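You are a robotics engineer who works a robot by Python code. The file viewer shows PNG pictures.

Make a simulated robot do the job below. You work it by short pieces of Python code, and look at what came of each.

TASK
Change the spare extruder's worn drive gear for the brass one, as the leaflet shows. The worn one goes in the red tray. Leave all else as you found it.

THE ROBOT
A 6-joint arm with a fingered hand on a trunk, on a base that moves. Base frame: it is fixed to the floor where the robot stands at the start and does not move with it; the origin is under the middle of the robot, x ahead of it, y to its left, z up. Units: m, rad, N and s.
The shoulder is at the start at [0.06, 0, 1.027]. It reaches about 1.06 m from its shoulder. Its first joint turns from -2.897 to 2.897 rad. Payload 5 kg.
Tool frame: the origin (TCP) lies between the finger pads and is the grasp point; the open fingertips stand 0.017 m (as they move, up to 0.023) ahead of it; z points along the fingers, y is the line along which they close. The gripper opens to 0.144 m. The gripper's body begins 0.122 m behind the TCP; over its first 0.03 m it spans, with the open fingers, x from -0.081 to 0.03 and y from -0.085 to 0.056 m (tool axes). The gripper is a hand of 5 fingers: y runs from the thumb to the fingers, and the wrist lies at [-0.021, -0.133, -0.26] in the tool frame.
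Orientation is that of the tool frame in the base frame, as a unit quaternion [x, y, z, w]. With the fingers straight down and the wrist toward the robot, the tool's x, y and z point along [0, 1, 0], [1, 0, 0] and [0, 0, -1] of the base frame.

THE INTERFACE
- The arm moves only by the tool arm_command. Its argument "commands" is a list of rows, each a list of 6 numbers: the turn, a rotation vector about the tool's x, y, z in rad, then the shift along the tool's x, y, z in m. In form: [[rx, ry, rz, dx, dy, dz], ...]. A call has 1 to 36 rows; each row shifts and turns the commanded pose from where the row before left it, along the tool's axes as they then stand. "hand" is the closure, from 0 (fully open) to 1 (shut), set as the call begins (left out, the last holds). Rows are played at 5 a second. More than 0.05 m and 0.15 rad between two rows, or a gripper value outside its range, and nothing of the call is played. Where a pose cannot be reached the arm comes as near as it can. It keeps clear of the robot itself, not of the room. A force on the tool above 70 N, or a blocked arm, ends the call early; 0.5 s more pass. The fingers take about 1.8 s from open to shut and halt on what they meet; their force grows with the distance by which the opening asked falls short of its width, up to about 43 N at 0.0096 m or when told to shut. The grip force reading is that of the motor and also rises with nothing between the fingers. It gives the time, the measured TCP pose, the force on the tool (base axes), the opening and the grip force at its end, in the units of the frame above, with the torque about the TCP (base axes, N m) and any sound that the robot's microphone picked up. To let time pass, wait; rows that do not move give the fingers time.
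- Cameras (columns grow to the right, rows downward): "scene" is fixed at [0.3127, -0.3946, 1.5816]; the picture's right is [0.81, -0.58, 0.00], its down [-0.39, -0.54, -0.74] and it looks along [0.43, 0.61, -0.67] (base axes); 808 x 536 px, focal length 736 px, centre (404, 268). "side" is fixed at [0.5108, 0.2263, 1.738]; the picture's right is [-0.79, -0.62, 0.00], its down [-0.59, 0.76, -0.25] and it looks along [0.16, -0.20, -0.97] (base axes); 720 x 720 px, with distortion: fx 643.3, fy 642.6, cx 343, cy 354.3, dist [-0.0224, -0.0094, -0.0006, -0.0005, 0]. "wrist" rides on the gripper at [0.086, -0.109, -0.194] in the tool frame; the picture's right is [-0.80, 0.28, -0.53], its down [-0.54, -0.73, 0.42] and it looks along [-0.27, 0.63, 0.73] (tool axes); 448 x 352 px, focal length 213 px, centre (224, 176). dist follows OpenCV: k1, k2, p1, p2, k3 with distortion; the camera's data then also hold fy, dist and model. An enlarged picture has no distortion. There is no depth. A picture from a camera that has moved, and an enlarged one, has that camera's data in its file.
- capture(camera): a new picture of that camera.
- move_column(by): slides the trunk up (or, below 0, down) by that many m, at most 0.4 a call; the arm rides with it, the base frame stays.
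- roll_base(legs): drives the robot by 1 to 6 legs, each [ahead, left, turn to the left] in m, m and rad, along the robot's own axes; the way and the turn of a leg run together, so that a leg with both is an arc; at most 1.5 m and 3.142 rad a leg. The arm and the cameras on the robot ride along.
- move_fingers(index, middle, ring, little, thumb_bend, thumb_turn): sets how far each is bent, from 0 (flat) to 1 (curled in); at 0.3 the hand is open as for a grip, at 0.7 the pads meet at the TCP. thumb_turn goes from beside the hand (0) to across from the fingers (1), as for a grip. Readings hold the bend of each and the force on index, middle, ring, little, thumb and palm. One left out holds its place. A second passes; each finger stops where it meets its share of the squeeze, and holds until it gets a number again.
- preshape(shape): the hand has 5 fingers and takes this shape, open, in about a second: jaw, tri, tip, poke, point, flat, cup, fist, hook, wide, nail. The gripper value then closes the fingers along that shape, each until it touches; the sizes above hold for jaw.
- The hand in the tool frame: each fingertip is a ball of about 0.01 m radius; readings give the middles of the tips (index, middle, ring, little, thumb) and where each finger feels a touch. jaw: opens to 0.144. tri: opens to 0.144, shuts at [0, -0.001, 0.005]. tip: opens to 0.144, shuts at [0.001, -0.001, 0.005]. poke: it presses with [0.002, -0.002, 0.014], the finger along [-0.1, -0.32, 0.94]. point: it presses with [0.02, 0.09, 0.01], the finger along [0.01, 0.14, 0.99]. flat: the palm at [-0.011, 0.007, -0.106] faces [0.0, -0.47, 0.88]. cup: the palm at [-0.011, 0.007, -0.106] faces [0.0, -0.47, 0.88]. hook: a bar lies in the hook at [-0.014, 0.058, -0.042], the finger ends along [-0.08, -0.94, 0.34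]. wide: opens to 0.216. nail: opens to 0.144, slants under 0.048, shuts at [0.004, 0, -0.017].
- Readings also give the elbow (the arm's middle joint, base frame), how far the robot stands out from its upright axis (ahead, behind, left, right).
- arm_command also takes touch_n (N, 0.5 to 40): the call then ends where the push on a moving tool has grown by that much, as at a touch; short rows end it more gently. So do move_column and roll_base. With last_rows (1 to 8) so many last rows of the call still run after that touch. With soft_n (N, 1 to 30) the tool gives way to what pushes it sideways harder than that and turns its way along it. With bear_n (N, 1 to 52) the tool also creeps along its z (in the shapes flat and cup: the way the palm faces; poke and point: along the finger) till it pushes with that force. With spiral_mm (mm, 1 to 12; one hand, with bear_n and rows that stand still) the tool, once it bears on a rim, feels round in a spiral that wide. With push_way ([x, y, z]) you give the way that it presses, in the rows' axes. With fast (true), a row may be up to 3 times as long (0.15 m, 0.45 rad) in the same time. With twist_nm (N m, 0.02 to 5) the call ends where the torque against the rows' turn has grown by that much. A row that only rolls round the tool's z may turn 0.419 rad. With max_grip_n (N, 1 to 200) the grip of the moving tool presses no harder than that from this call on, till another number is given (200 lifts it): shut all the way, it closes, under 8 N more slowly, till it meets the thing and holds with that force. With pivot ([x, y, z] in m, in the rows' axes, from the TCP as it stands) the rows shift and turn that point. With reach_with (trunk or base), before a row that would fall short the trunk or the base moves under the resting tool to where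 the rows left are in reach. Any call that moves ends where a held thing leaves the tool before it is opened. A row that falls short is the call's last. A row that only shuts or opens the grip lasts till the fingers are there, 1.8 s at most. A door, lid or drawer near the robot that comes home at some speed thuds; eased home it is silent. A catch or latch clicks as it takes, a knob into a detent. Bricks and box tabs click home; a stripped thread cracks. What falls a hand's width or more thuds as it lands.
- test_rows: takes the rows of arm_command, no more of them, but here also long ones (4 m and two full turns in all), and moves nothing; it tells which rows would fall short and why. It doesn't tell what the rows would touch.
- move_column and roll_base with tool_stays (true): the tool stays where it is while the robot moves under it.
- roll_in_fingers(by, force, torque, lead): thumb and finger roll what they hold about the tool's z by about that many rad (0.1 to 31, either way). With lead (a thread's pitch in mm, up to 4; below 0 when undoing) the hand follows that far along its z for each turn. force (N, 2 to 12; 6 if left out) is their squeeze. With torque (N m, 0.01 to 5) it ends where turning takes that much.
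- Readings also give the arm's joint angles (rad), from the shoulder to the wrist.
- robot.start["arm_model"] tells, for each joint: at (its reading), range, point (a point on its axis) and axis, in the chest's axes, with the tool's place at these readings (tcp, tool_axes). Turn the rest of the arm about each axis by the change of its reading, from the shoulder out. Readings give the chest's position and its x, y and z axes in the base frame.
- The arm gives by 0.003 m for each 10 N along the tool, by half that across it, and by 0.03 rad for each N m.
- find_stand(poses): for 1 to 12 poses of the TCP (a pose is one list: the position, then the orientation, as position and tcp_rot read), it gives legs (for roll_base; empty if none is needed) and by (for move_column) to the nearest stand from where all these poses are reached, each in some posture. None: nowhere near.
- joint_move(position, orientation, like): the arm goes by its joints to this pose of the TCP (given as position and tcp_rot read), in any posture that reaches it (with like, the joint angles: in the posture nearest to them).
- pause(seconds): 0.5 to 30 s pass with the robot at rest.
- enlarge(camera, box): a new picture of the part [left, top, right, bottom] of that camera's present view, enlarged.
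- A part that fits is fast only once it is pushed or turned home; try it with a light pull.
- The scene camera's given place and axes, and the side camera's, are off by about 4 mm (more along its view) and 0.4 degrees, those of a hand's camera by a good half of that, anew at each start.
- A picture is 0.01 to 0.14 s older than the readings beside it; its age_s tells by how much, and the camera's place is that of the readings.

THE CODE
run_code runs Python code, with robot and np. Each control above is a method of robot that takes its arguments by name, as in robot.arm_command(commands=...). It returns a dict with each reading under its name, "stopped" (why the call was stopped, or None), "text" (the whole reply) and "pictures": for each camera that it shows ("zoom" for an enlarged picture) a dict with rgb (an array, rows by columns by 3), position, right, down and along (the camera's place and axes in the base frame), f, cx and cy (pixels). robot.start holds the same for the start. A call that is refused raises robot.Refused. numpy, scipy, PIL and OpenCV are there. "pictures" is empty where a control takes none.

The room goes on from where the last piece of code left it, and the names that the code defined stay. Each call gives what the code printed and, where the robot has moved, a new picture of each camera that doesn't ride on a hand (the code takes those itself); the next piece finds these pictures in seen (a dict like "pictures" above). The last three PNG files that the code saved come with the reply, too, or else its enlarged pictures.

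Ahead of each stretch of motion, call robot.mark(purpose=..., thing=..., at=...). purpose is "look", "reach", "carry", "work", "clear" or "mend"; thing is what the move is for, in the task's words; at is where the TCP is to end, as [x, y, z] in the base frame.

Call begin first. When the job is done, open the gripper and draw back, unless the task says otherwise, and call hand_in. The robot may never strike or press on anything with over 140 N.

Request:
begin()

```text
The code runs in /workdir/runs/start0.
time_s: 0.0
position: [0.4482, -0.2583, 0.9958]
tcp_rot: [0.707, 0.707, 0.001, 0.0]
contact_force: [1.0, 0.6, 0.3]
torque: [-0.03, 0.05, 0.02]
width: 0.1438
finger_force: 0.0
shape: jaw
bend: [0.3, 0.3, 0.3, 0.3, 0.3, 0.97]
finger forces: [0.0, 0.1, 0.0, 0.1, 0.0, 0.1]
fingertips: [[0.0093, 0.0812, 0.005], [-0.0157, 0.0823, 0.0058], [-0.039, 0.083, 0.0005], [-0.0606, 0.0797, -0.0261], [-0.0005, -0.0832, 0.0027]]
joint angles: [0.831, -0.152, 0.0, 2.128, 0.408, 0.948, -1.459]
elbow: [0.0506, 0.0121, 1.3819]
trunk travel left (down, up): [-0.436, 0.154]
robot x, y, heading: [0.0017, 0.0005, 0.004]
stands out: [0.556, 0.319, 0.319, 0.347]
chest position: [0.0008, -0.0001, 1.0266]
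chest axes: [[1.0, 0.0, -0.0003], [0.0, 1.0, 0.0002], [0.0003, -0.0002, 1.0]]
at 0 s; pictures: scene, side
```

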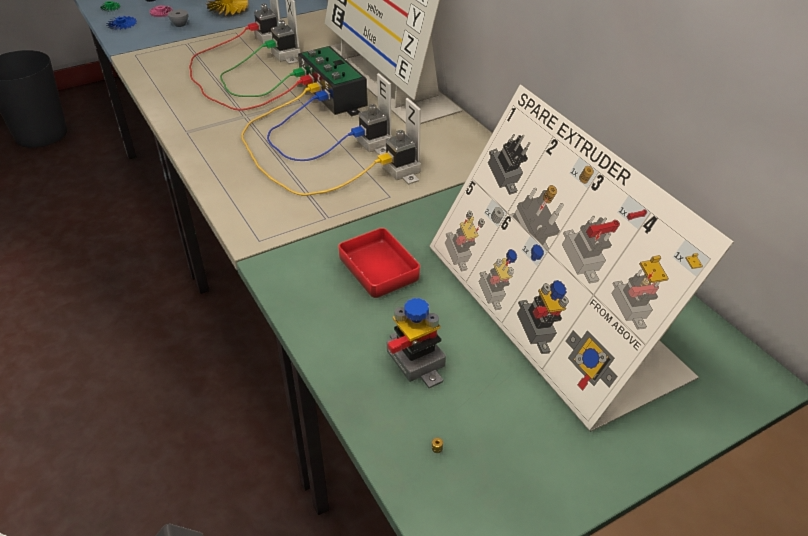

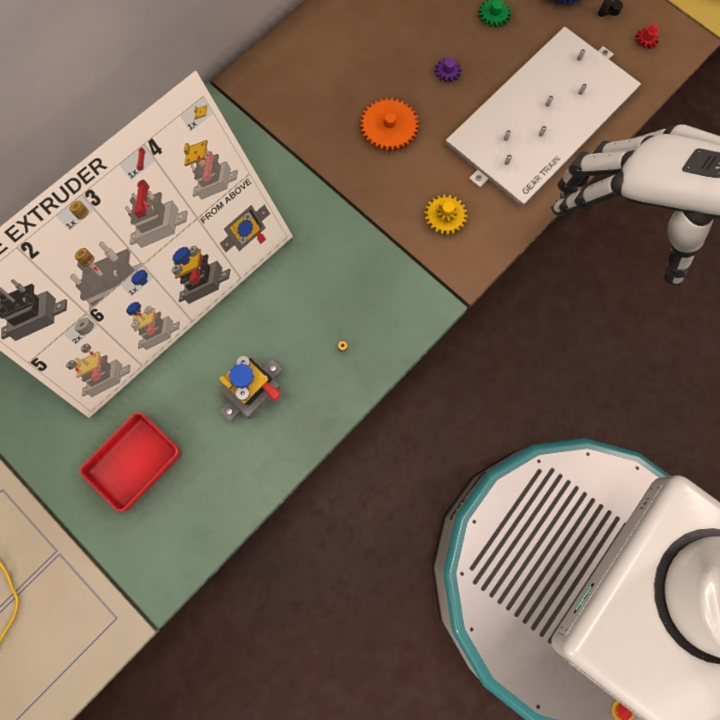

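```python
print(robot.start.keys())
print(robot.start['arm_model'])
from PIL import Image
def save(p,name):
    Image.fromarray(p['rgb']).save(name)
r=robot.enlarge(camera='scene',box=[420,70,750,440]); z=r['pictures']['zoom']; print(z['rgb'].shape, {k:v for k,v in z.items() if k!='rgb'}); save(z,'a.png')
r=robot.enlarge(camera='side',box=[0,60,310,420]); z=r['pictures']['zoom']; save(z,'b.png')
r=robot.enlarge(camera='scene',box=[360,285,480,395]); z=r['pictures']['zoom']; save(z,'c.png')
print(r['text'])
```

```text
dict_keys(['stopped', 'text', 'time_s', 'position', 'tcp_rot', 'contact_force', 'torque', 'width', 'finger_force', 'shape', 'bend', 'finger forces', 'fingertips', 'joint angles', 'elbow', 'trunk travel left (down, up)', 'robot x, y, heading', 'stands out', 'chest position', 'chest axes', 'pictures', 'arm_model'])
{'at': [0.83078, -0.15149, 0.0, 2.12791, 0.40806, 0.94736, -1.45927], 'range': [[-2.86234, 2.86234], [-1.46608, 2.05949], [0.0, 0.0], [0.03491, 2.56563], [-2.86234, 2.86234], [-2.86234, 2.86234], [-3.00197, 3.00197]], 'point': [[0.0597, 0.0002, -0.1714], [0.0597, 0.0002, 0.0003], [0.0489, 0.012, 0.1052], [0.0497, 0.0111, 0.3558], [0.1414, -0.0894, 0.34], [0.3143, -0.2787, 0.23], [0.3564, -0.2787, 0.1742]], 'axis': [[0.0003, -0.0002, -1.0], [0.7385, 0.6743, 0.0001], [0.0, 0.0, 0.0], [0.7385, 0.6743, 0.0001], [0.6197, -0.6786, -0.3943], [0.9882, 0.0964, 0.1187], [0.602, -0.0001, -0.7985]], 'slides': [False, False, False, False, False, False, False], 'tcp': [0.4477, -0.2575, -0.0301], 'tool_axes': [[0.0, 1.0, -0.0002], [1.0, 0.0, 0.0002], [0.0002, -0.0002, -1.0]]}
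(536, 808, 3) {'position': array([ 0.3127, -0.3946,  1.5816]), 'right': array([ 0.8129, -0.5824,  0.    ]), 'down': array([-0.3885, -0.5424, -0.7449]), 'along': array([ 0.4338,  0.6055, -0.6672]), 'f': 1066.7, 'cx': 222.7, 'cy': 286.8, 'age_s': 0.116}
4.87 times; it has an f, cx and cy of its own
at 0 s; pictures: a.png, b.png, c.png
```

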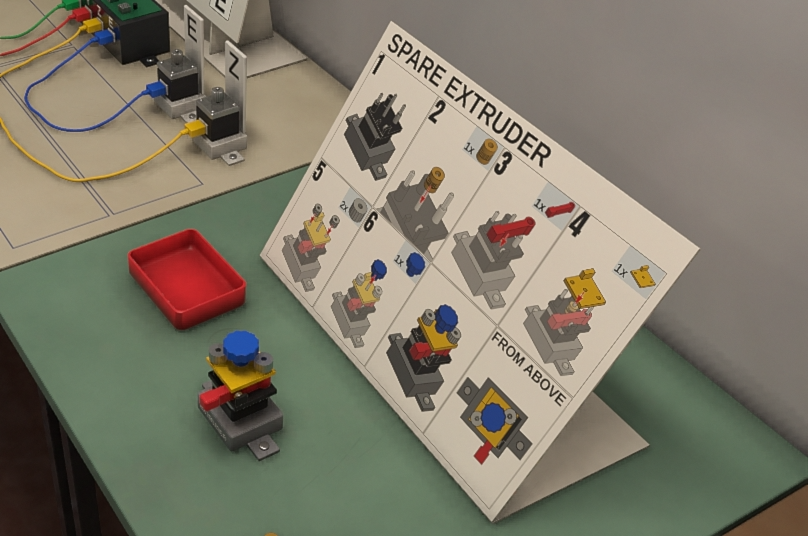

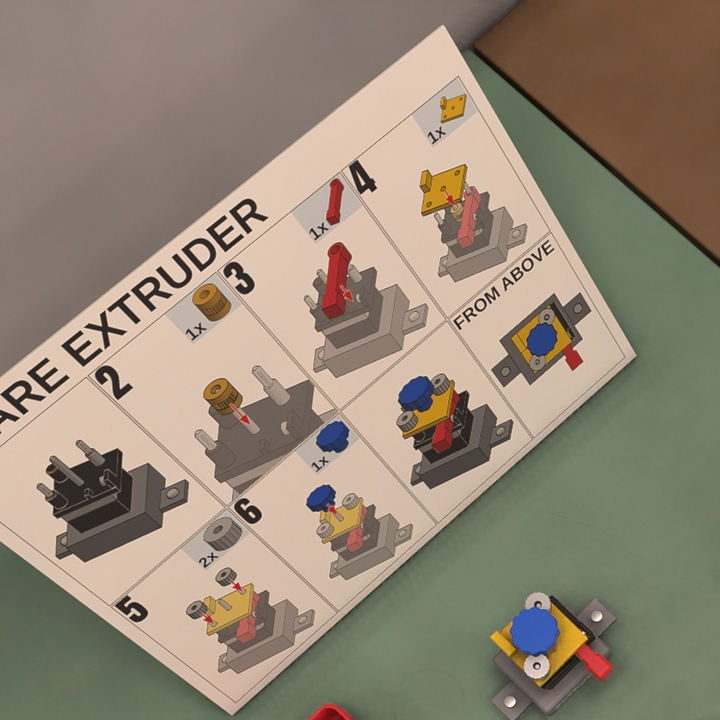

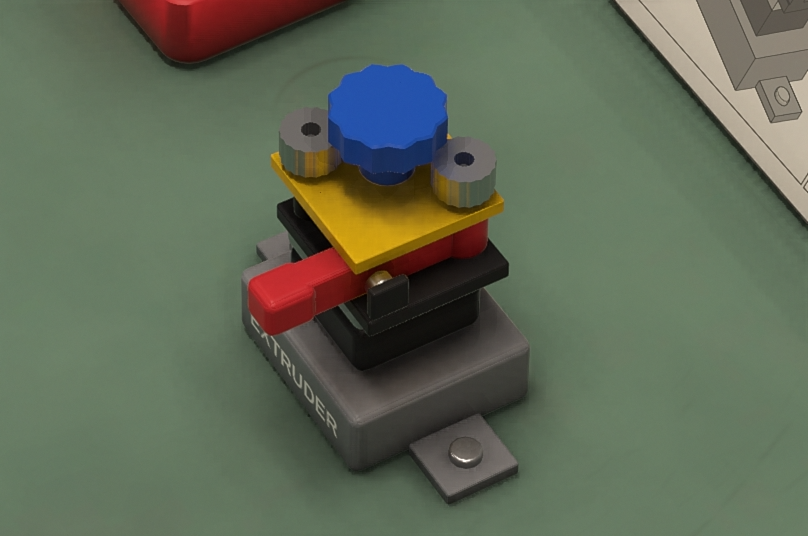

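```python
def zoom(cam,box,name=None):
    r=robot.enlarge(camera=cam,box=box); z=r['pictures']['zoom']
    if name: save(z,name)
    return z
zoom('scene',[470,115,605,250],'a.png')
zoom('scene',[545,175,725,335],'b.png')
zoom('scene',[430,180,565,315],'c.png')
```

```text
at 0 s; pictures: a.png, b.png, c.png
```

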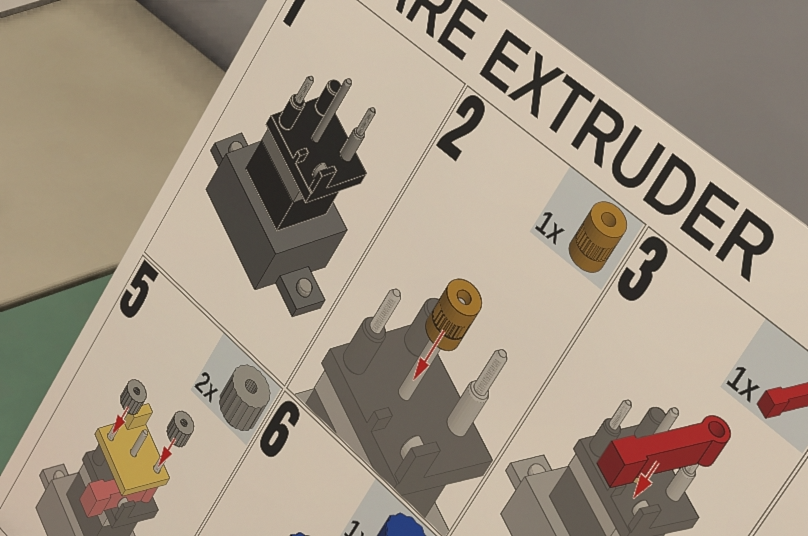

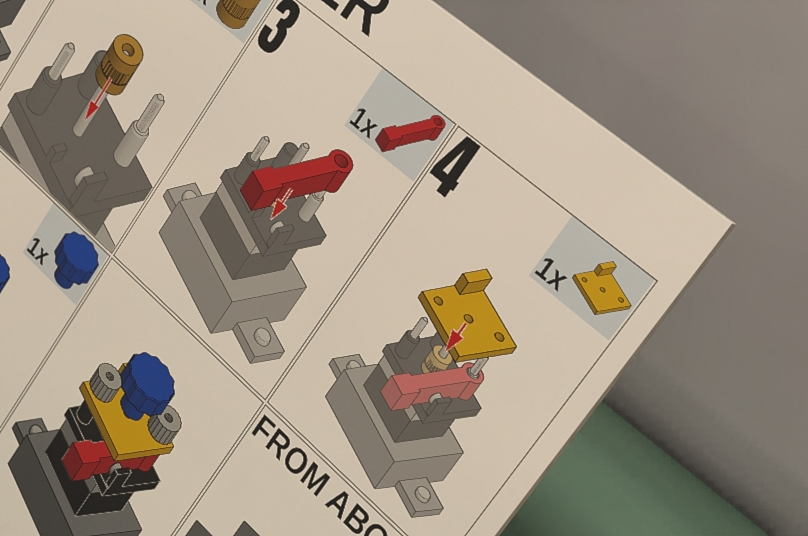

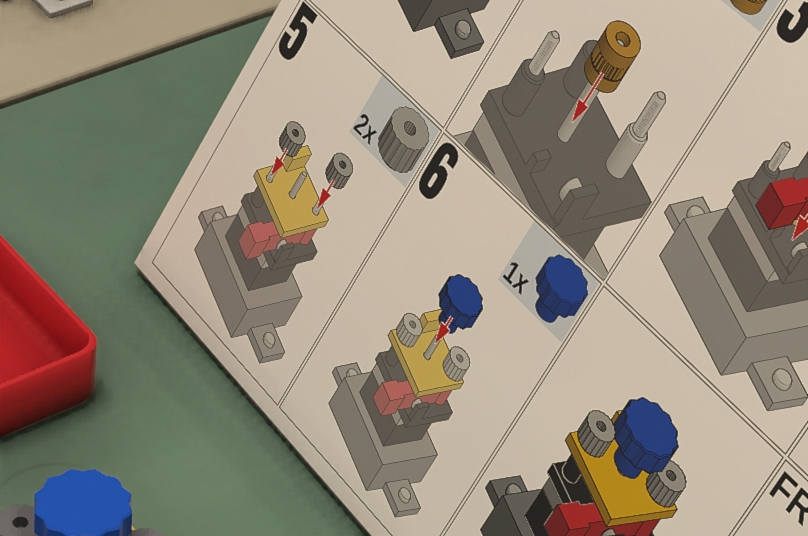

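```python
zoom('side',[0,230,140,370],'a.png')
zoom('side',[110,95,250,255],'b.png')
zoom('side',[160,190,290,320],'c.png')
```

```text
at 0 s; pictures: a.png, b.png, c.png
```

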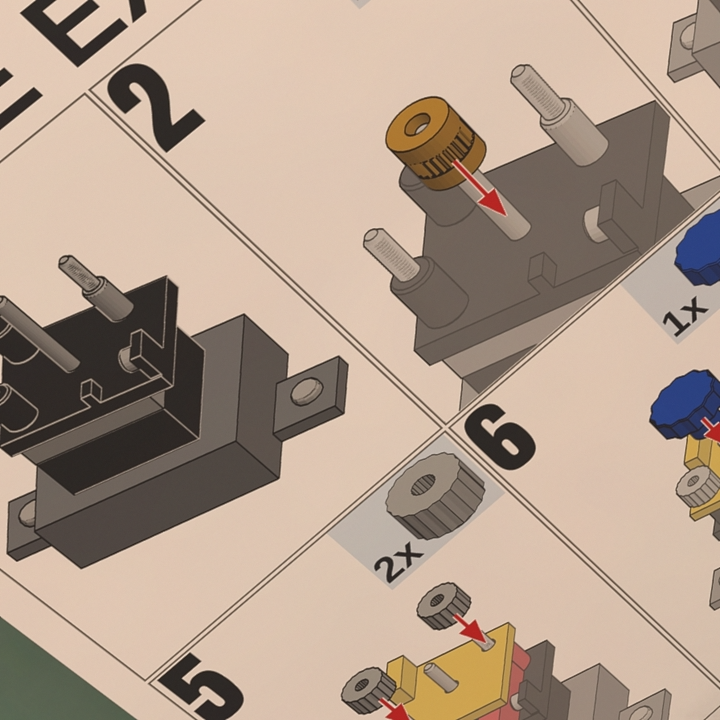

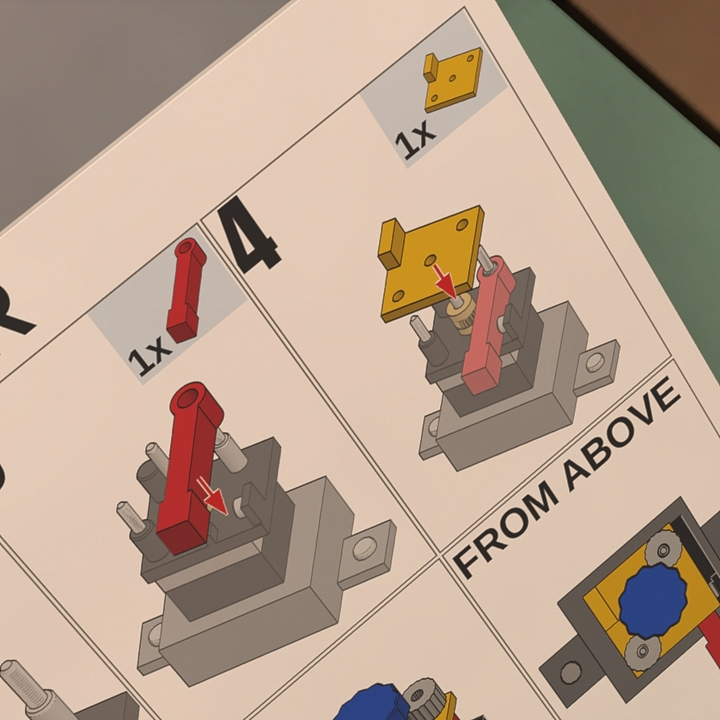

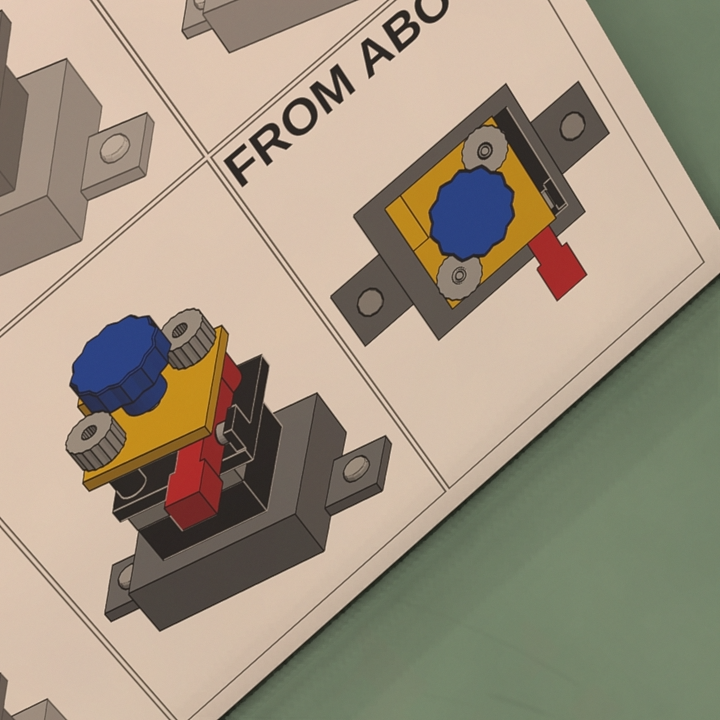

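```python
zs_ex=zoom('side',[190,327,310,447],'a.png')
zs_g=zoom('side',[283,286,403,406],'b.png')
zc_g=zoom('scene',[370,400,505,489],'c.png')
for z in (zs_ex,zs_g,zc_g): print({k:v for k,v in z.items() if k!='rgb'})
```

```text
{'position': array([0.5108, 0.2263, 1.738 ]), 'right': array([-0.7885, -0.6151,  0.    ]), 'down': array([-0.595 ,  0.7628, -0.2532]), 'along': array([ 0.1557, -0.1996, -0.9674]), 'f': 3847.5, 'cx': 916.8, 'cy': 163.5, 'age_s': 0.128}
{'position': array([0.5108, 0.2263, 1.738 ]), 'right': array([-0.7885, -0.6151,  0.    ]), 'down': array([-0.595 ,  0.7628, -0.2532]), 'along': array([ 0.1557, -0.1996, -0.9674]), 'f': 3853.0, 'cx': 359.9, 'cy': 409.8, 'age_s': 0.128}
{'position': array([ 0.3127, -0.3946,  1.5816]), 'right': array([ 0.8129, -0.5824,  0.    ]), 'down': array([-0.3885, -0.5424, -0.7449]), 'along': array([ 0.4338,  0.6055, -0.6672]), 'f': 4407.0, 'cx': 203.5, 'cy': -788.4, 'age_s': 0.116}
at 0 s; pictures: a.png, b.png, c.png
```

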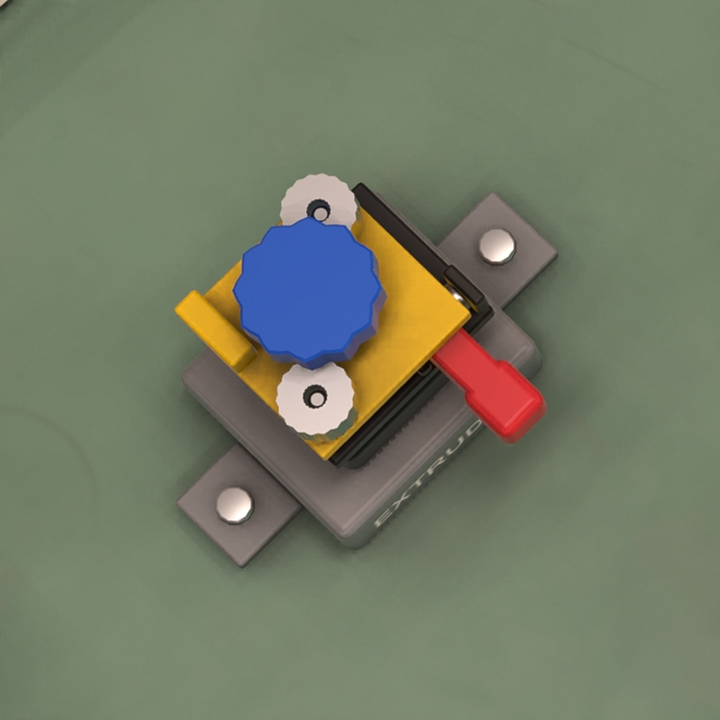

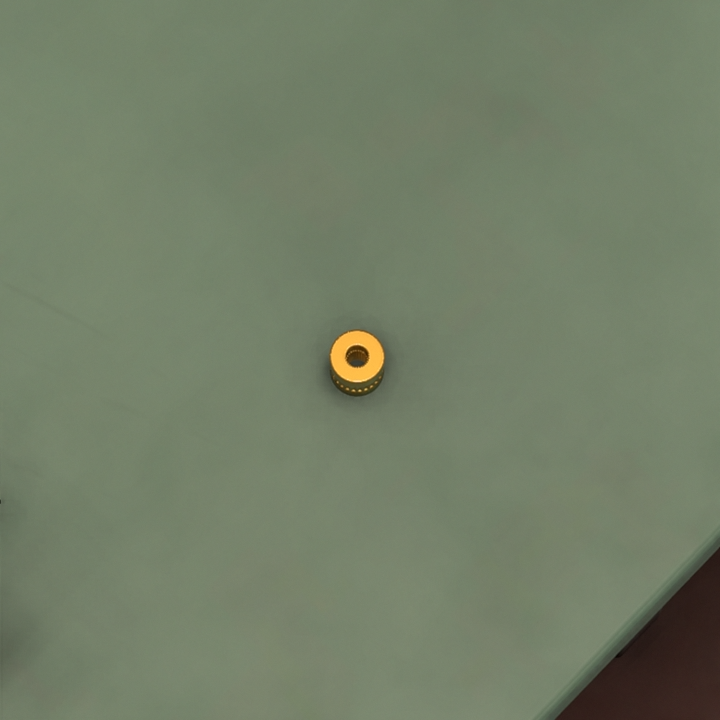

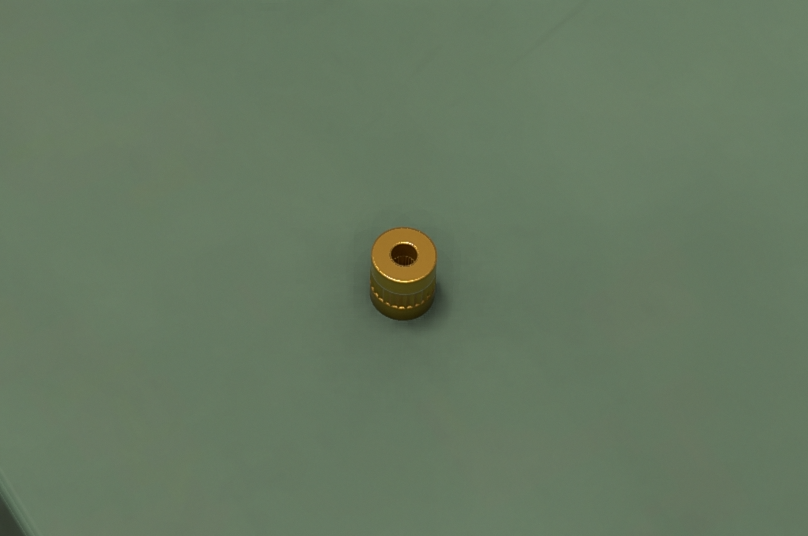

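```python
import cv2
zc_ex=zoom('scene',[349,295,484,385],'a.png')
def ray(z,u,v):
    d=np.array(z['along'])+np.array(z['right'])*(u-z['cx'])/z['f']+np.array(z['down'])*(v-z['cy'])/z.get('fy',z['f'])
    return np.array(z['position']),d/np.linalg.norm(d)
def tri(*obs):
    A=np.zeros((3,3));b=np.zeros(3);rs=[]
    for z,u,v in obs:
        o,d=ray(z,u,v);M=np.eye(3)-np.outer(d,d);A+=M;b+=M@o;rs.append((o,M))
    p=np.linalg.solve(A,b)
    return p,[np.round(M@(p-o),4) for o,M in rs]
def onz(z,u,v,h):
    o,d=ray(z,u,v);return o+d*(h-o[2])/d[2]
def proj(z,p):
    q=np.array(p)-np.array(z['position'])
    w=q@np.array(z['along'])
    return np.array([z['cx']+z['f']*(q@np.array(z['right']))/w, z['cy']+z['f']*(q@np.array(z['down']))/w])
def crop(z,box,name,s=3,grid=20):
    l,t,r,b=box
    im=cv2.resize(z['rgb'][t:b,l:r],None,fx=s,fy=s,interpolation=cv2.INTER_CUBIC)
    im=np.ascontiguousarray(im)
    if grid:
        for x in range((l//grid+1)*grid,r,grid):
            X=int((x-l+0.5)*s);cv2.line(im,(X,0),(X,8),(255,255,255),1);cv2.putText(im,str(x),(X-12,20),0,0.35,(255,255,255),1)
        for y in range((t//grid+1)*grid,b,grid):
            Y=int((y-t+0.5)*s);cv2.line(im,(0,Y),(8,Y),(255,255,255),1);cv2.putText(im,str(y),(10,Y+4),0,0.35,(255,255,255),1)
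    Image.fromarray(im).save(name)
np.set_printoptions(precision=4,suppress=True)
print(tri((zs_g,357,356),(zc_g,404,254)))
crop(zs_ex,(160,160,570,580),'b.png',2)
crop(zc_ex,(200,0,620,536),'c.png',2)
```

```text
(array([0.668 , 0.0231, 0.7985]), [array([-0.0031,  0.0012, -0.0008]), array([ 0.0031, -0.0012,  0.0008])])
at 0 s; pictures: a.png, b.png, c.png
```

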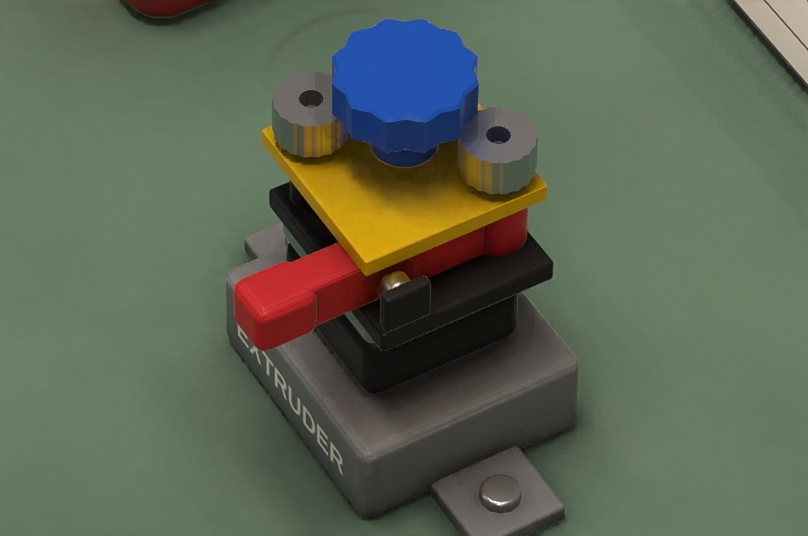

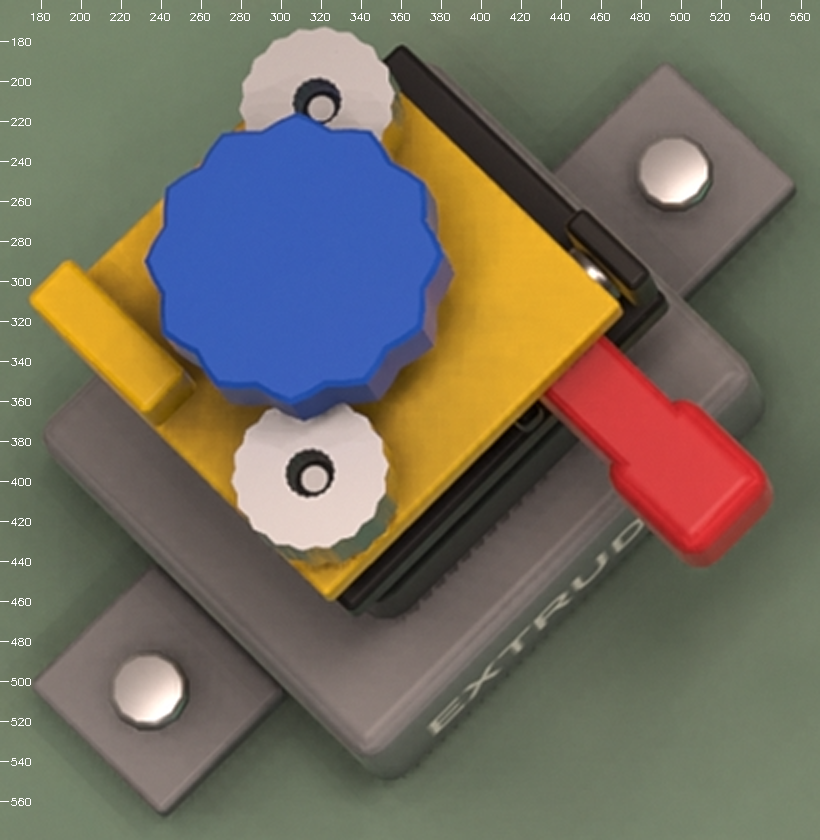

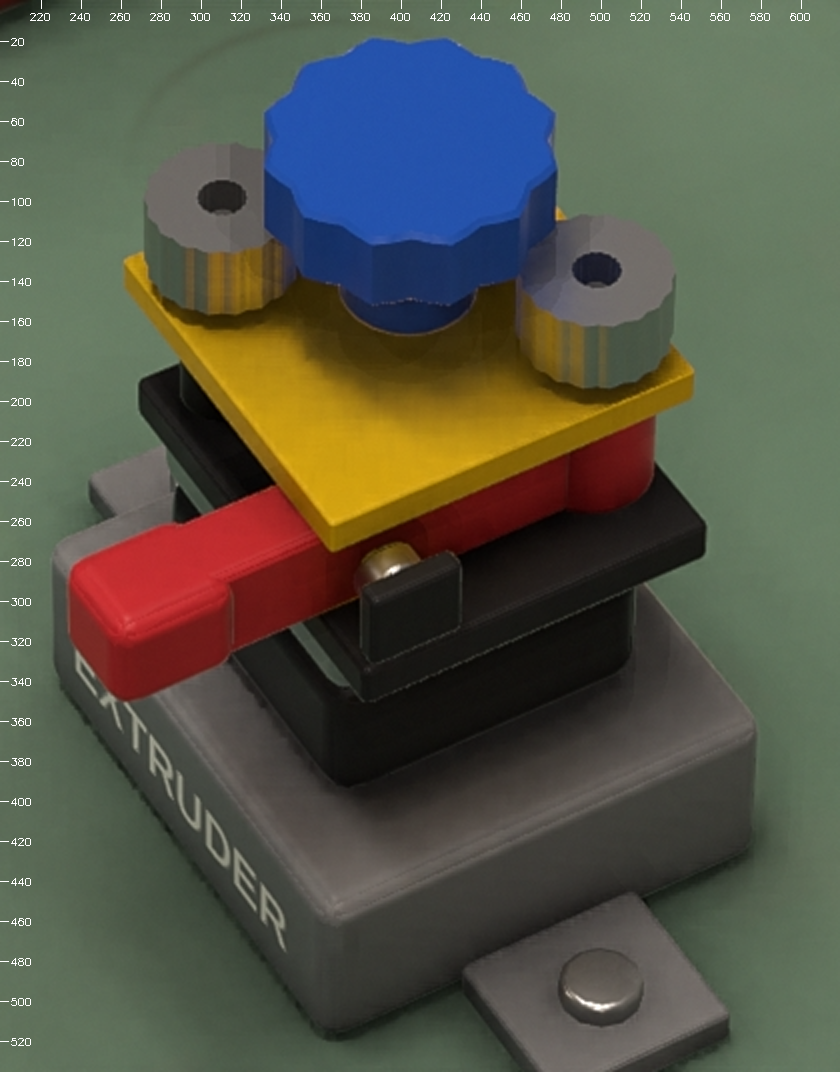

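```python
F={'knob':((307,289),(405,70)),
'nutA(far,-y)':((318.5,209.5),(498,134.5)),
'nutB(near,+y)':((314.5,395.5),(310.5,98)),
'cov_front':((470,314),(366,262)),
'cov_B':((324,457),(263,131)),
'rivet':((497,246),(500.5,490)),
'tabcorner1':((557,253),(446,545)),
'tabcorner2':((492,191),(564,510)),
'lever_end':((526,413),(250,300)),
'wall':((462,283),(406,285)),
}
for k,(a,b) in F.items():
    p,res=tri((zs_ex,*a),(zc_ex,*b)); print(k,p,res[0])
zh=zoom('side',[540,110,720,290],'a.png')
zw=robot.capture(camera='wrist')['pictures']['wrist']; save(zw,'b.png'); print({k:v for k,v in zw.items() if k!='rgb'})
for c in robot.start['pictures']: print(c,{k:v for k,v in robot.start['pictures'][c].items() if k!='rgb'})
```

```text
knob [0.7348 0.1603 0.8896] [-0.003   0.0011 -0.0009]
nutA(far,-y) [0.7486 0.1433 0.8751] [-0.0031  0.0012 -0.001 ]
nutB(near,+y) [0.721  0.1772 0.875 ] [-0.0032  0.0012 -0.0009]
cov_front [0.7087 0.1392 0.8615] [-0.0028  0.0011 -0.0008]
cov_B [0.7136 0.186  0.8613] [-0.003   0.0011 -0.0007]
rivet [0.7302 0.1147 0.7922] [-0.0031  0.0012 -0.0009]
tabcorner1 [0.7135 0.108  0.7928] [-0.0063  0.0023 -0.0017]
tabcorner2 [0.741 0.104 0.788] [-0.0033  0.0013 -0.001 ]
lever_end [0.6843 0.1489 0.8561] [-0.0031  0.0011 -0.0007]
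wall [0.7164 0.134  0.8539] [-0.0031  0.0012 -0.0009]
{'position': array([ 0.3406, -0.173 ,  1.1901]), 'right': array([ 0.2843, -0.7967,  0.5333]), 'down': array([-0.7252, -0.5425, -0.4239]), 'along': array([ 0.627 , -0.2663, -0.732 ]), 'f': 212.6, 'cx': 224.0, 'cy': 176.0, 'age_s': 0.112}
scene {'position': array([ 0.3127, -0.3946,  1.5816]), 'right': array([ 0.8129, -0.5824,  0.    ]), 'down': array([-0.3885, -0.5424, -0.7449]), 'along': array([ 0.4338,  0.6055, -0.6672]), 'f': 736.3, 'cx': 404.0, 'cy': 268.0, 'age_s': 0.116}
wrist {'position': array([ 0.3406, -0.173 ,  1.1901]), 'right': array([ 0.2843, -0.7967,  0.5333]), 'down': array([-0.7252, -0.5425, -0.4239]), 'along': array([ 0.627 , -0.2663, -0.732 ]), 'f': 212.6, 'cx': 224.0, 'cy': 176.0, 'age_s': 0.112}
side {'position': array([0.5108, 0.2263, 1.738 ]), 'right': array([-0.7885, -0.6151,  0.    ]), 'down': array([-0.595 ,  0.7628, -0.2532]), 'along': array([ 0.1557, -0.1996, -0.9674]), 'f': 643.3, 'cx': 343.0, 'cy': 354.3, 'fy': 642.6, 'dist': array([-0.0224, -0.0094, -0.0006, -0.0005,  0.    ]), 'model': 'radial', 'age_s': 0.128}
at 0 s; pictures: a.png, b.png
```

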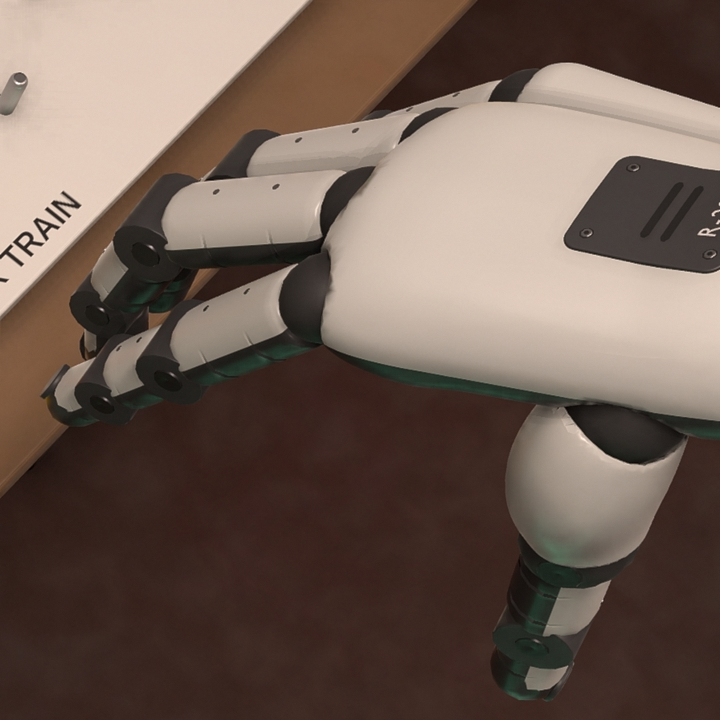

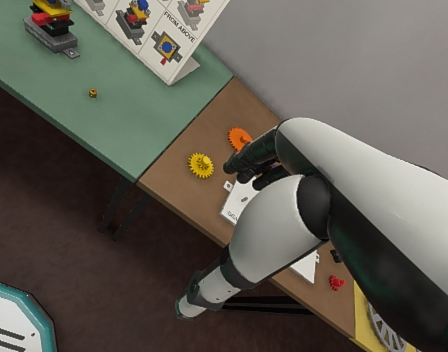

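```python
from scipy.spatial.transform import Rotation as Rot
S0=robot.start['pictures']['side'];C0=robot.start['pictures']['scene'];W0=zw
def undist(z,u,v):
    if 'dist' not in z: return u,v
    K=np.array([[z['f'],0,z['cx']],[0,z['fy'],z['cy']],[0,0,1]])
    return cv2.undistortPoints(np.array([[[u,v]]],float),K,np.array(z['dist']),P=K)[0,0]
def T2(s,c): return tri((S0,*undist(S0,*s)),(C0,*c))
for k,(s,c) in {'leaf_bl':((90,417),(430,246)),'leaf_br':((293,237),(590,429)),'leaf_tr':((197,71),(733,242)),'table_fl':((158,629),(237,263)),
 'tray1':((138,412),(421,267)),'tray2':((180,452),(376,288)),'tray3':((122,511),(339,247)),'tray4':((80,470),(382,228))}.items():
    p,res=T2(s,c);print(k,p,res[0])
# side-only at known heights
for k,(u,v,h) in {'tab1':(175,309,0.875),'tab2':(193,290,0.875),'tab3':(252,347,0.875),'tab4':(234,366,0.875),'riv1':(234,505,0.7922),'riv2':(497,246,0.7922),'knob':(307,289,0.8896),'nA':(318.5,209.5,0.875),'nB':(314.5,395.5,0.875),'cf':(470,314,0.8615),'cB':(324,457,0.8615)}.items():
    print(k,onz(zs_ex,u,v,h))
zw1=zoom('wrist',[10,0,130,110],'a.png');print({k:v for k,v in zw1.items() if k!='rgb'})
def Rdown(yawdeg):
    a=np.radians(yawdeg);y=np.array([np.cos(a),np.sin(a),0]);z=np.array([0,0,-1.]);x=np.cross(y,z)
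    return np.column_stack([x,y,z])
for yaw in (-6,20,39,60,84,110,129):
    q=Rot.from_matrix(Rdown(yaw)).as_quat()
    r=robot.find_stand(poses=[[0.735,0.16,0.87,*q],[0.735,0.16,0.95,*q],[0.668,0.023,0.795,*q],[0.72,0.34,0.82,*q]])
    print(yaw,r['text'])
```

```text
leaf_bl [0.896  0.3397 0.7936] [-0.0032  0.0013 -0.0012]
leaf_br [ 0.843  -0.0716  0.7914] [-0.0021  0.0009 -0.001 ]
leaf_tr [ 0.9903 -0.0919  1.0492] [-0.0019  0.001  -0.0018]
table_fl [0.6208 0.5001 0.7816] [-0.0035  0.0011 -0.0001]
tray1 [0.8382 0.2885 0.8137] [-0.0026  0.001  -0.0009]
tray2 [0.7546 0.2938 0.8093] [-0.001   0.0004 -0.0002]
tray3 [0.7613 0.4069 0.8112] [-0.0032  0.0011 -0.0006]
tray4 [0.8439 0.4015 0.8164] [-0.0046  0.0017 -0.0013]
tab1 [0.7627 0.1802 0.875 ]
tab2 [0.7624 0.1743 0.875 ]
tab3 [0.743  0.1761 0.875 ]
tab4 [0.7434 0.182  0.875 ]
riv1 [0.7428 0.2046 0.7922]
riv2 [0.7334 0.1134 0.7922]
knob [0.738  0.1591 0.8896]
nA [0.752 0.142 0.875]
nB [0.7244 0.176  0.875 ]
cf [0.7117 0.1381 0.8615]
cB [0.7167 0.1849 0.8615]
{'position': array([ 0.3406, -0.173 ,  1.1901]), 'right': array([ 0.2843, -0.7967,  0.5333]), 'down': array([-0.7252, -0.5425, -0.4239]), 'along': array([ 0.627 , -0.2663, -0.732 ]), 'f': 680.2, 'cx': 716.8, 'cy': 563.2, 'age_s': 0.112}
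-6 legs: []
by: 0.0
20 legs: []
by: 0.0
39 legs: []
by: 0.0
60 legs: [[0.075, 0.0, 0.0]]
by: 0.0
84 legs: [[0.15, 0.0, 0.0]]
by: 0.0
110 legs: [[0.15, 0.075, 0.0]]
by: 0.0
129 legs: [[0.225, 0.0, 0.0]]
by: 0.0
at 0 s; pictures: scene, side, a.png
```

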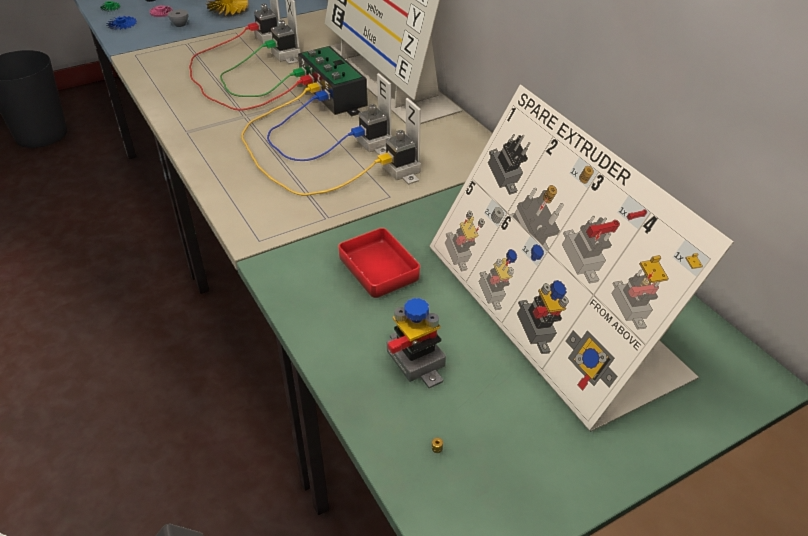

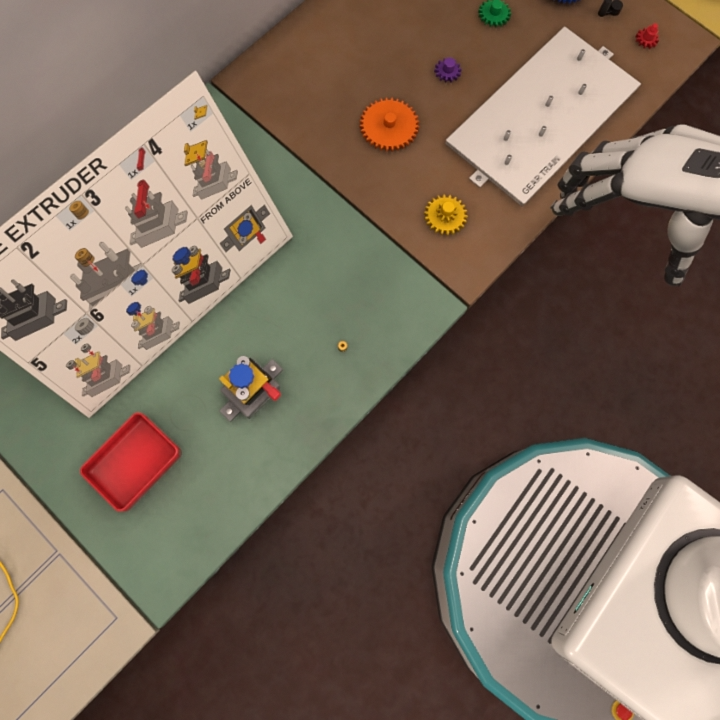

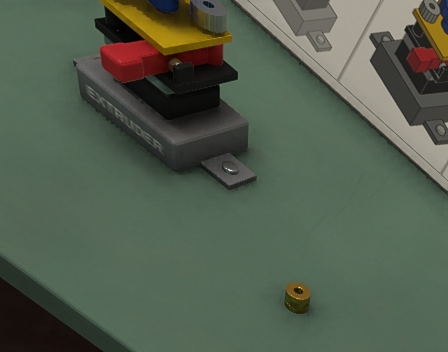

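```python
from scipy.optimize import least_squares
AM=robot.start['arm_model']
q0=np.array(AM['at']);PT=np.array(AM['point']);AX=np.array(AM['axis']);RG=np.array(AM['range'])
T0p=np.array(AM['tcp']);T0R=np.array(AM['tool_axes']).T
def fk(q,pts=False):
    R=np.eye(3);t=np.zeros(3);P=[]
    for i in range(7):
        P.append(R@PT[i]+t)
        if i==2: continue
        Ri=Rot.from_rotvec(AX[i]/np.linalg.norm(AX[i])*(q[i]-q0[i])).as_matrix()
        t=t+R@(PT[i]-Ri@PT[i]);R=R@Ri
    if pts: return np.array(P)
    return R@T0p+t,R@T0R
idx=[0,1,3,4,5,6]
def ik(p,R,qi,chest=(0,0,1.0266),hd=0):
    Rc=Rot.from_euler('z',hd).as_matrix()
    p=Rc.T@(np.array(p)-np.array(chest));R=Rc.T@R
    def f(x):
        q=np.zeros(7);q[idx]=x;pp,RR=fk(q)
        return np.r_[pp-p,0.3*Rot.from_matrix(RR@R.T).as_rotvec()]
    s=least_squares(f,np.array(qi)[idx],bounds=(RG[idx,0],RG[idx,1]))
    q=np.zeros(7);q[idx]=s.x
    sv=np.linalg.svd(s.jac)[1]
    return q,np.linalg.norm(s.fun),sv[-1]
for chest in [(0,0,1.0266),(0.15,0,1.0266),(0.15,0,1.15),(0.18,0.1,1.0266),(0.18,0.1,1.15),(0.18,-0.1,1.15)]:
    print(chest)
    q=q0.copy()
    for yaw in (0,20,39,60,84,100):
        q,e,sv=ik([0.735,0.16,0.87],Rdown(yaw),q,chest)
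        print('  ',yaw,np.round(q,2),round(e,4),round(sv,3))
```

```text
(0, 0, 1.0266)
   0 [-0.25  0.47  0.    1.68 -0.52  0.44  0.47] 0.0 0.054
   20 [-0.17  0.49  0.    1.66  0.2   0.43 -0.54] 0.0 0.054
   39 [-0.1   0.55  0.    1.57  0.49  0.66 -1.23] 0.0 0.074
   60 [-0.05  0.65  0.    1.4   0.47  0.99 -1.69] 0.0 0.092
   84 [-0.04  0.82  0.    1.11  0.29  1.42 -2.09] 0.0 0.081
   100 [-0.04  0.97  0.    0.86  0.11  1.74 -2.36] 0.0 0.062
(0.15, 0, 1.0266)
   0 [-0.34  0.12  0.    2.17 -0.82  0.35  0.9 ] 0.0 0.04
   20 [-0.23  0.13  0.    2.16  0.28  0.25 -0.5 ] 0.0 0.029
   39 [-0.14  0.18  0.    2.1   0.73  0.49 -1.39] 0.0 0.055
   60 [-0.07  0.28  0.    1.97  0.67  0.82 -1.83] 0.0 0.091
   84 [-0.05  0.41  0.    1.78  0.46  1.18 -2.2 ] 0.0 0.116
   100 [-0.06  0.5   0.    1.64  0.3   1.41 -2.42] 0.0 0.113
(0.15, 0, 1.15)
   0 [-0.34  0.39  0.    2.21  1.27 -0.25 -0.86] 0.0 0.025
   20 [-0.23  0.4   0.    2.2   2.47  0.14 -2.64] 0.0 0.017
   39 [-0.14  0.44  0.    2.14  1.49  0.37 -2.12] 0.0 0.038
   60 [-0.07  0.51  0.    2.01  1.03  0.66 -2.18] 0.0 0.07
   84 [-0.05  0.62  0.    1.82  0.66  0.98 -2.36] 0.0 0.103
   100 [-0.06  0.69  0.    1.68  0.45  1.2  -2.52] 0.0 0.11
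(0.18, 0.1, 1.0266)
   0 [-0.11 -0.01  0.    2.33 -0.4   0.22  0.37] 0.0 0.025
   20 [ 0.02  0.03  0.    2.29  0.72  0.35 -1.17] 0.0 0.039
   39 [ 0.1   0.1   0.    2.2   0.78  0.64 -1.7 ] 0.0 0.071
   60 [ 0.15  0.21  0.    2.06  0.62  0.95 -2.05] 0.0 0.107
   84 [ 0.15  0.35  0.    1.87  0.39  1.29 -2.39] 0.0 0.123
   100 [ 0.13  0.43  0.    1.74  0.22  1.49 -2.6 ] 0.0 0.119
(0.18, 0.1, 1.15)
   0 [-0.11  0.3   0.    2.37  0.42 -0.21 -0.22] 0.0 0.024
   20 [ 0.02  0.32  0.    2.33 -0.99 -0.29  0.83] 0.0 0.03
   39 [ 0.1   0.38  0.    2.24 -1.52 -0.51  1.12] 0.0 0.052
   60 [ 0.15  0.46  0.    2.09 -1.8  -0.77  1.19] 0.0 0.083
   84 [ 0.15  0.57  0.    1.91 -1.99 -1.07  1.19] 0.0 0.11
   100 [ 0.12  0.64  0.    1.78 -2.08 -1.26  1.16] 0.0 0.113
(0.18, -0.1, 1.15)
   0 [-0.58  0.43  0.    2.15  1.67 -0.39 -0.99] 0.0 0.039
   20 [-0.48  0.41  0.    2.18  0.73 -0.14 -0.55] 0.0 0.015
   39 [-0.37  0.43  0.    2.15  1.82  0.22 -2.18] 0.0 0.023
   60 [-0.29  0.49  0.    2.05  1.21  0.51 -2.09] 0.0 0.053
   84 [-0.24  0.59  0.    1.87  0.8   0.84 -2.25] 0.0 0.09
   100 [-0.24  0.66  0.    1.73  0.58  1.06 -2.4 ] 0.0 0.107
at 0 s; pictures: none, as the robot has not moved
```

```python
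for nm,p,yaw in [('ex',[0.735,0.16,0.85],84),('exup',[0.735,0.16,0.95],84),('tab',[0.752,0.18,0.93],84),('park',[0.76,0.02,0.795],84),('park2',[0.62,0.02,0.795],84),('tray',[0.79,0.33,0.82],84),('tray',[0.79,0.33,0.82],45)]:
    q=Rot.from_matrix(Rdown(yaw)).as_quat()
    print(nm,robot.find_stand(poses=[[*p,*q]])['text'].replace('\n',' '))
robot.mark(purpose='reach',thing='blue knob of the spare extruder',at=[0.735,0.16,0.885])
r=robot.preshape(shape='tip');print(r['text'])
st=r
zh=zoom('side',[540,110,720,290],'a.png')
zw=robot.capture(camera='wrist')['pictures']['wrist']; save(zw,'b.png')
```

```text
ex legs: [[0.075, 0.0, 0.0]] by: 0.0
exup legs: [[0.075, 0.0, 0.0]] by: 0.1
tab legs: [[0.15, 0.0, 0.0]] by: 0.0
park legs: [[0.15, 0.0, 0.0]] by: 0.0
park2 legs: [] by: 0.0
tray legs: [[0.15, 0.075, 0.0]] by: 0.0
tray legs: [[0.075, 0.075, 0.0]] by: 0.0
time_s: 0.9
position: [0.448, -0.2584, 0.996]
tcp_rot: [0.708, 0.707, 0.001, 0.0]
contact_force: [1.6, -1.0, -0.7]
torque: [-0.02, -0.03, 0.01]
width: 0.14
finger_force: 0.0
shape: tip
bend: [0.32, 0.9, 0.93, 0.92, 0.31, 0.97]
finger forces: [0.1, 0.0, 0.0, 0.0, 0.1, 0.0]
fingertips: [[0.0012, 0.0755, 0.0064], [-0.0137, -0.0049, -0.0603], [-0.0356, -0.0097, -0.0736], [-0.0522, -0.0135, -0.0795], [-0.0005, -0.0832, 0.0027]]
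joint angles: [0.831, -0.154, 0.0, 2.129, 0.408, 0.946, -1.457]
elbow: [0.0506, 0.0121, 1.3819]
trunk travel left (down, up): [-0.436, 0.154]
robot x, y, heading: [0.0017, 0.0005, 0.004]
stands out: [0.538, 0.319, 0.319, 0.346]
chest position: [0.0008, -0.0001, 1.0266]
chest axes: [[1.0, 0.0, -0.0003], [0.0, 1.0, 0.0002], [0.0003, -0.0002, 1.0]]
at 1 s; pictures: scene, side, a.png, b.png
```

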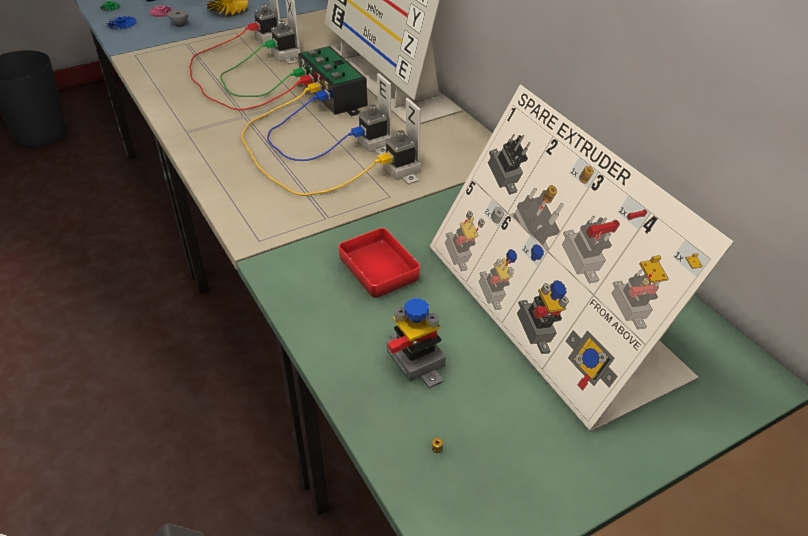

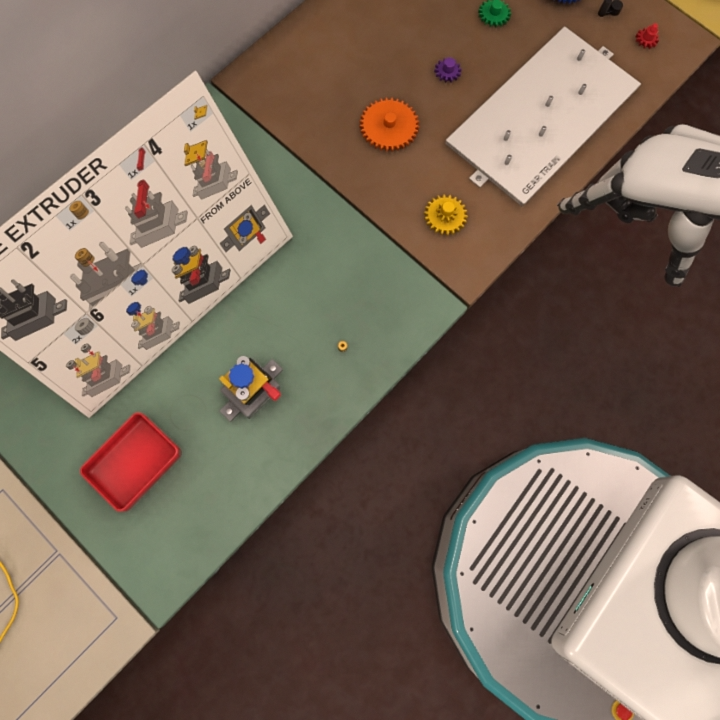

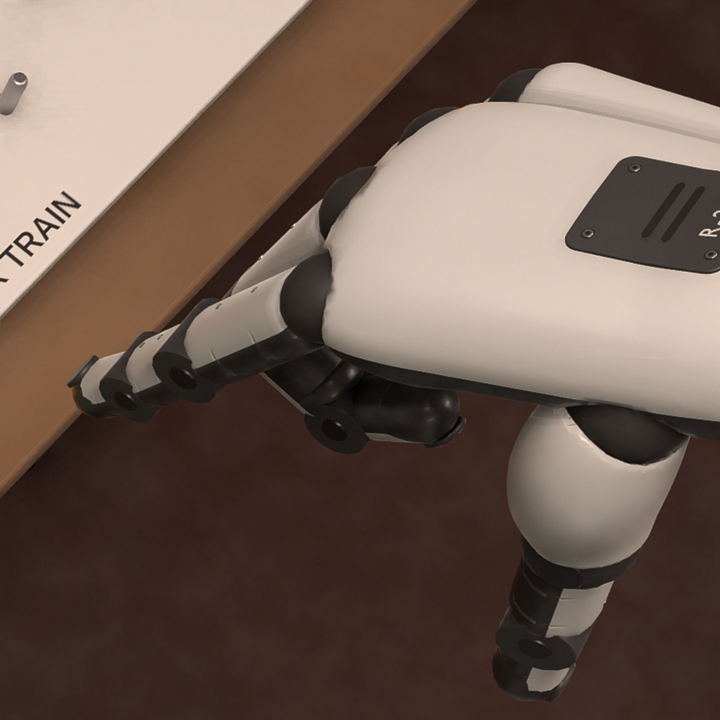

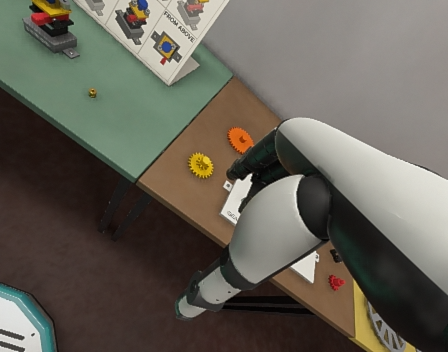

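```python
P=[]
for nm,p,yaw in [('ex',[0.735,0.16,0.85],84),('exup',[0.735,0.16,0.95],84),('tab',[0.752,0.18,0.93],84),('park',[0.76,0.02,0.795],84),('park2',[0.62,0.02,0.795],84),('tray',[0.79,0.33,0.82],30),('nut',[0.75,0.14,0.87],39)]:
    P.append([*p,*Rot.from_matrix(Rdown(yaw)).as_quat()])
print(robot.find_stand(poses=P)['text'])
def pose(r): return np.array(r['position']),Rot.from_quat(r['tcp_rot']).as_matrix()
def rel(p,R,p2,R2): return [*Rot.from_matrix(R.T@R2).as_rotvec(),*(R.T@(p2-p))]
p,R=pose(st)
print(robot.test_rows(commands=[rel(p,R,np.array([0.735,0.16,0.95]),Rdown(84)),[0,0,0,0,0,0.1]])['text'])
print(st['position'],st['tcp_rot'])
import inspect
print([m for m in dir(robot) if not m.startswith('_')])
```

```text
legs: [[0.15, 0.0, 0.0]]
by: 0.0
every row is in reach
fingertips at the last pose, as now bent (base frame): [[0.741, 0.237, 0.843], [0.747, 0.155, 0.911], [0.769, 0.147, 0.924], [0.785, 0.143, 0.929], [0.726, 0.078, 0.847]]
[0.448, -0.2584, 0.996] [0.708, 0.707, 0.001, 0.0]
['Refused', 'start']
at 1 s; pictures: scene, side
```

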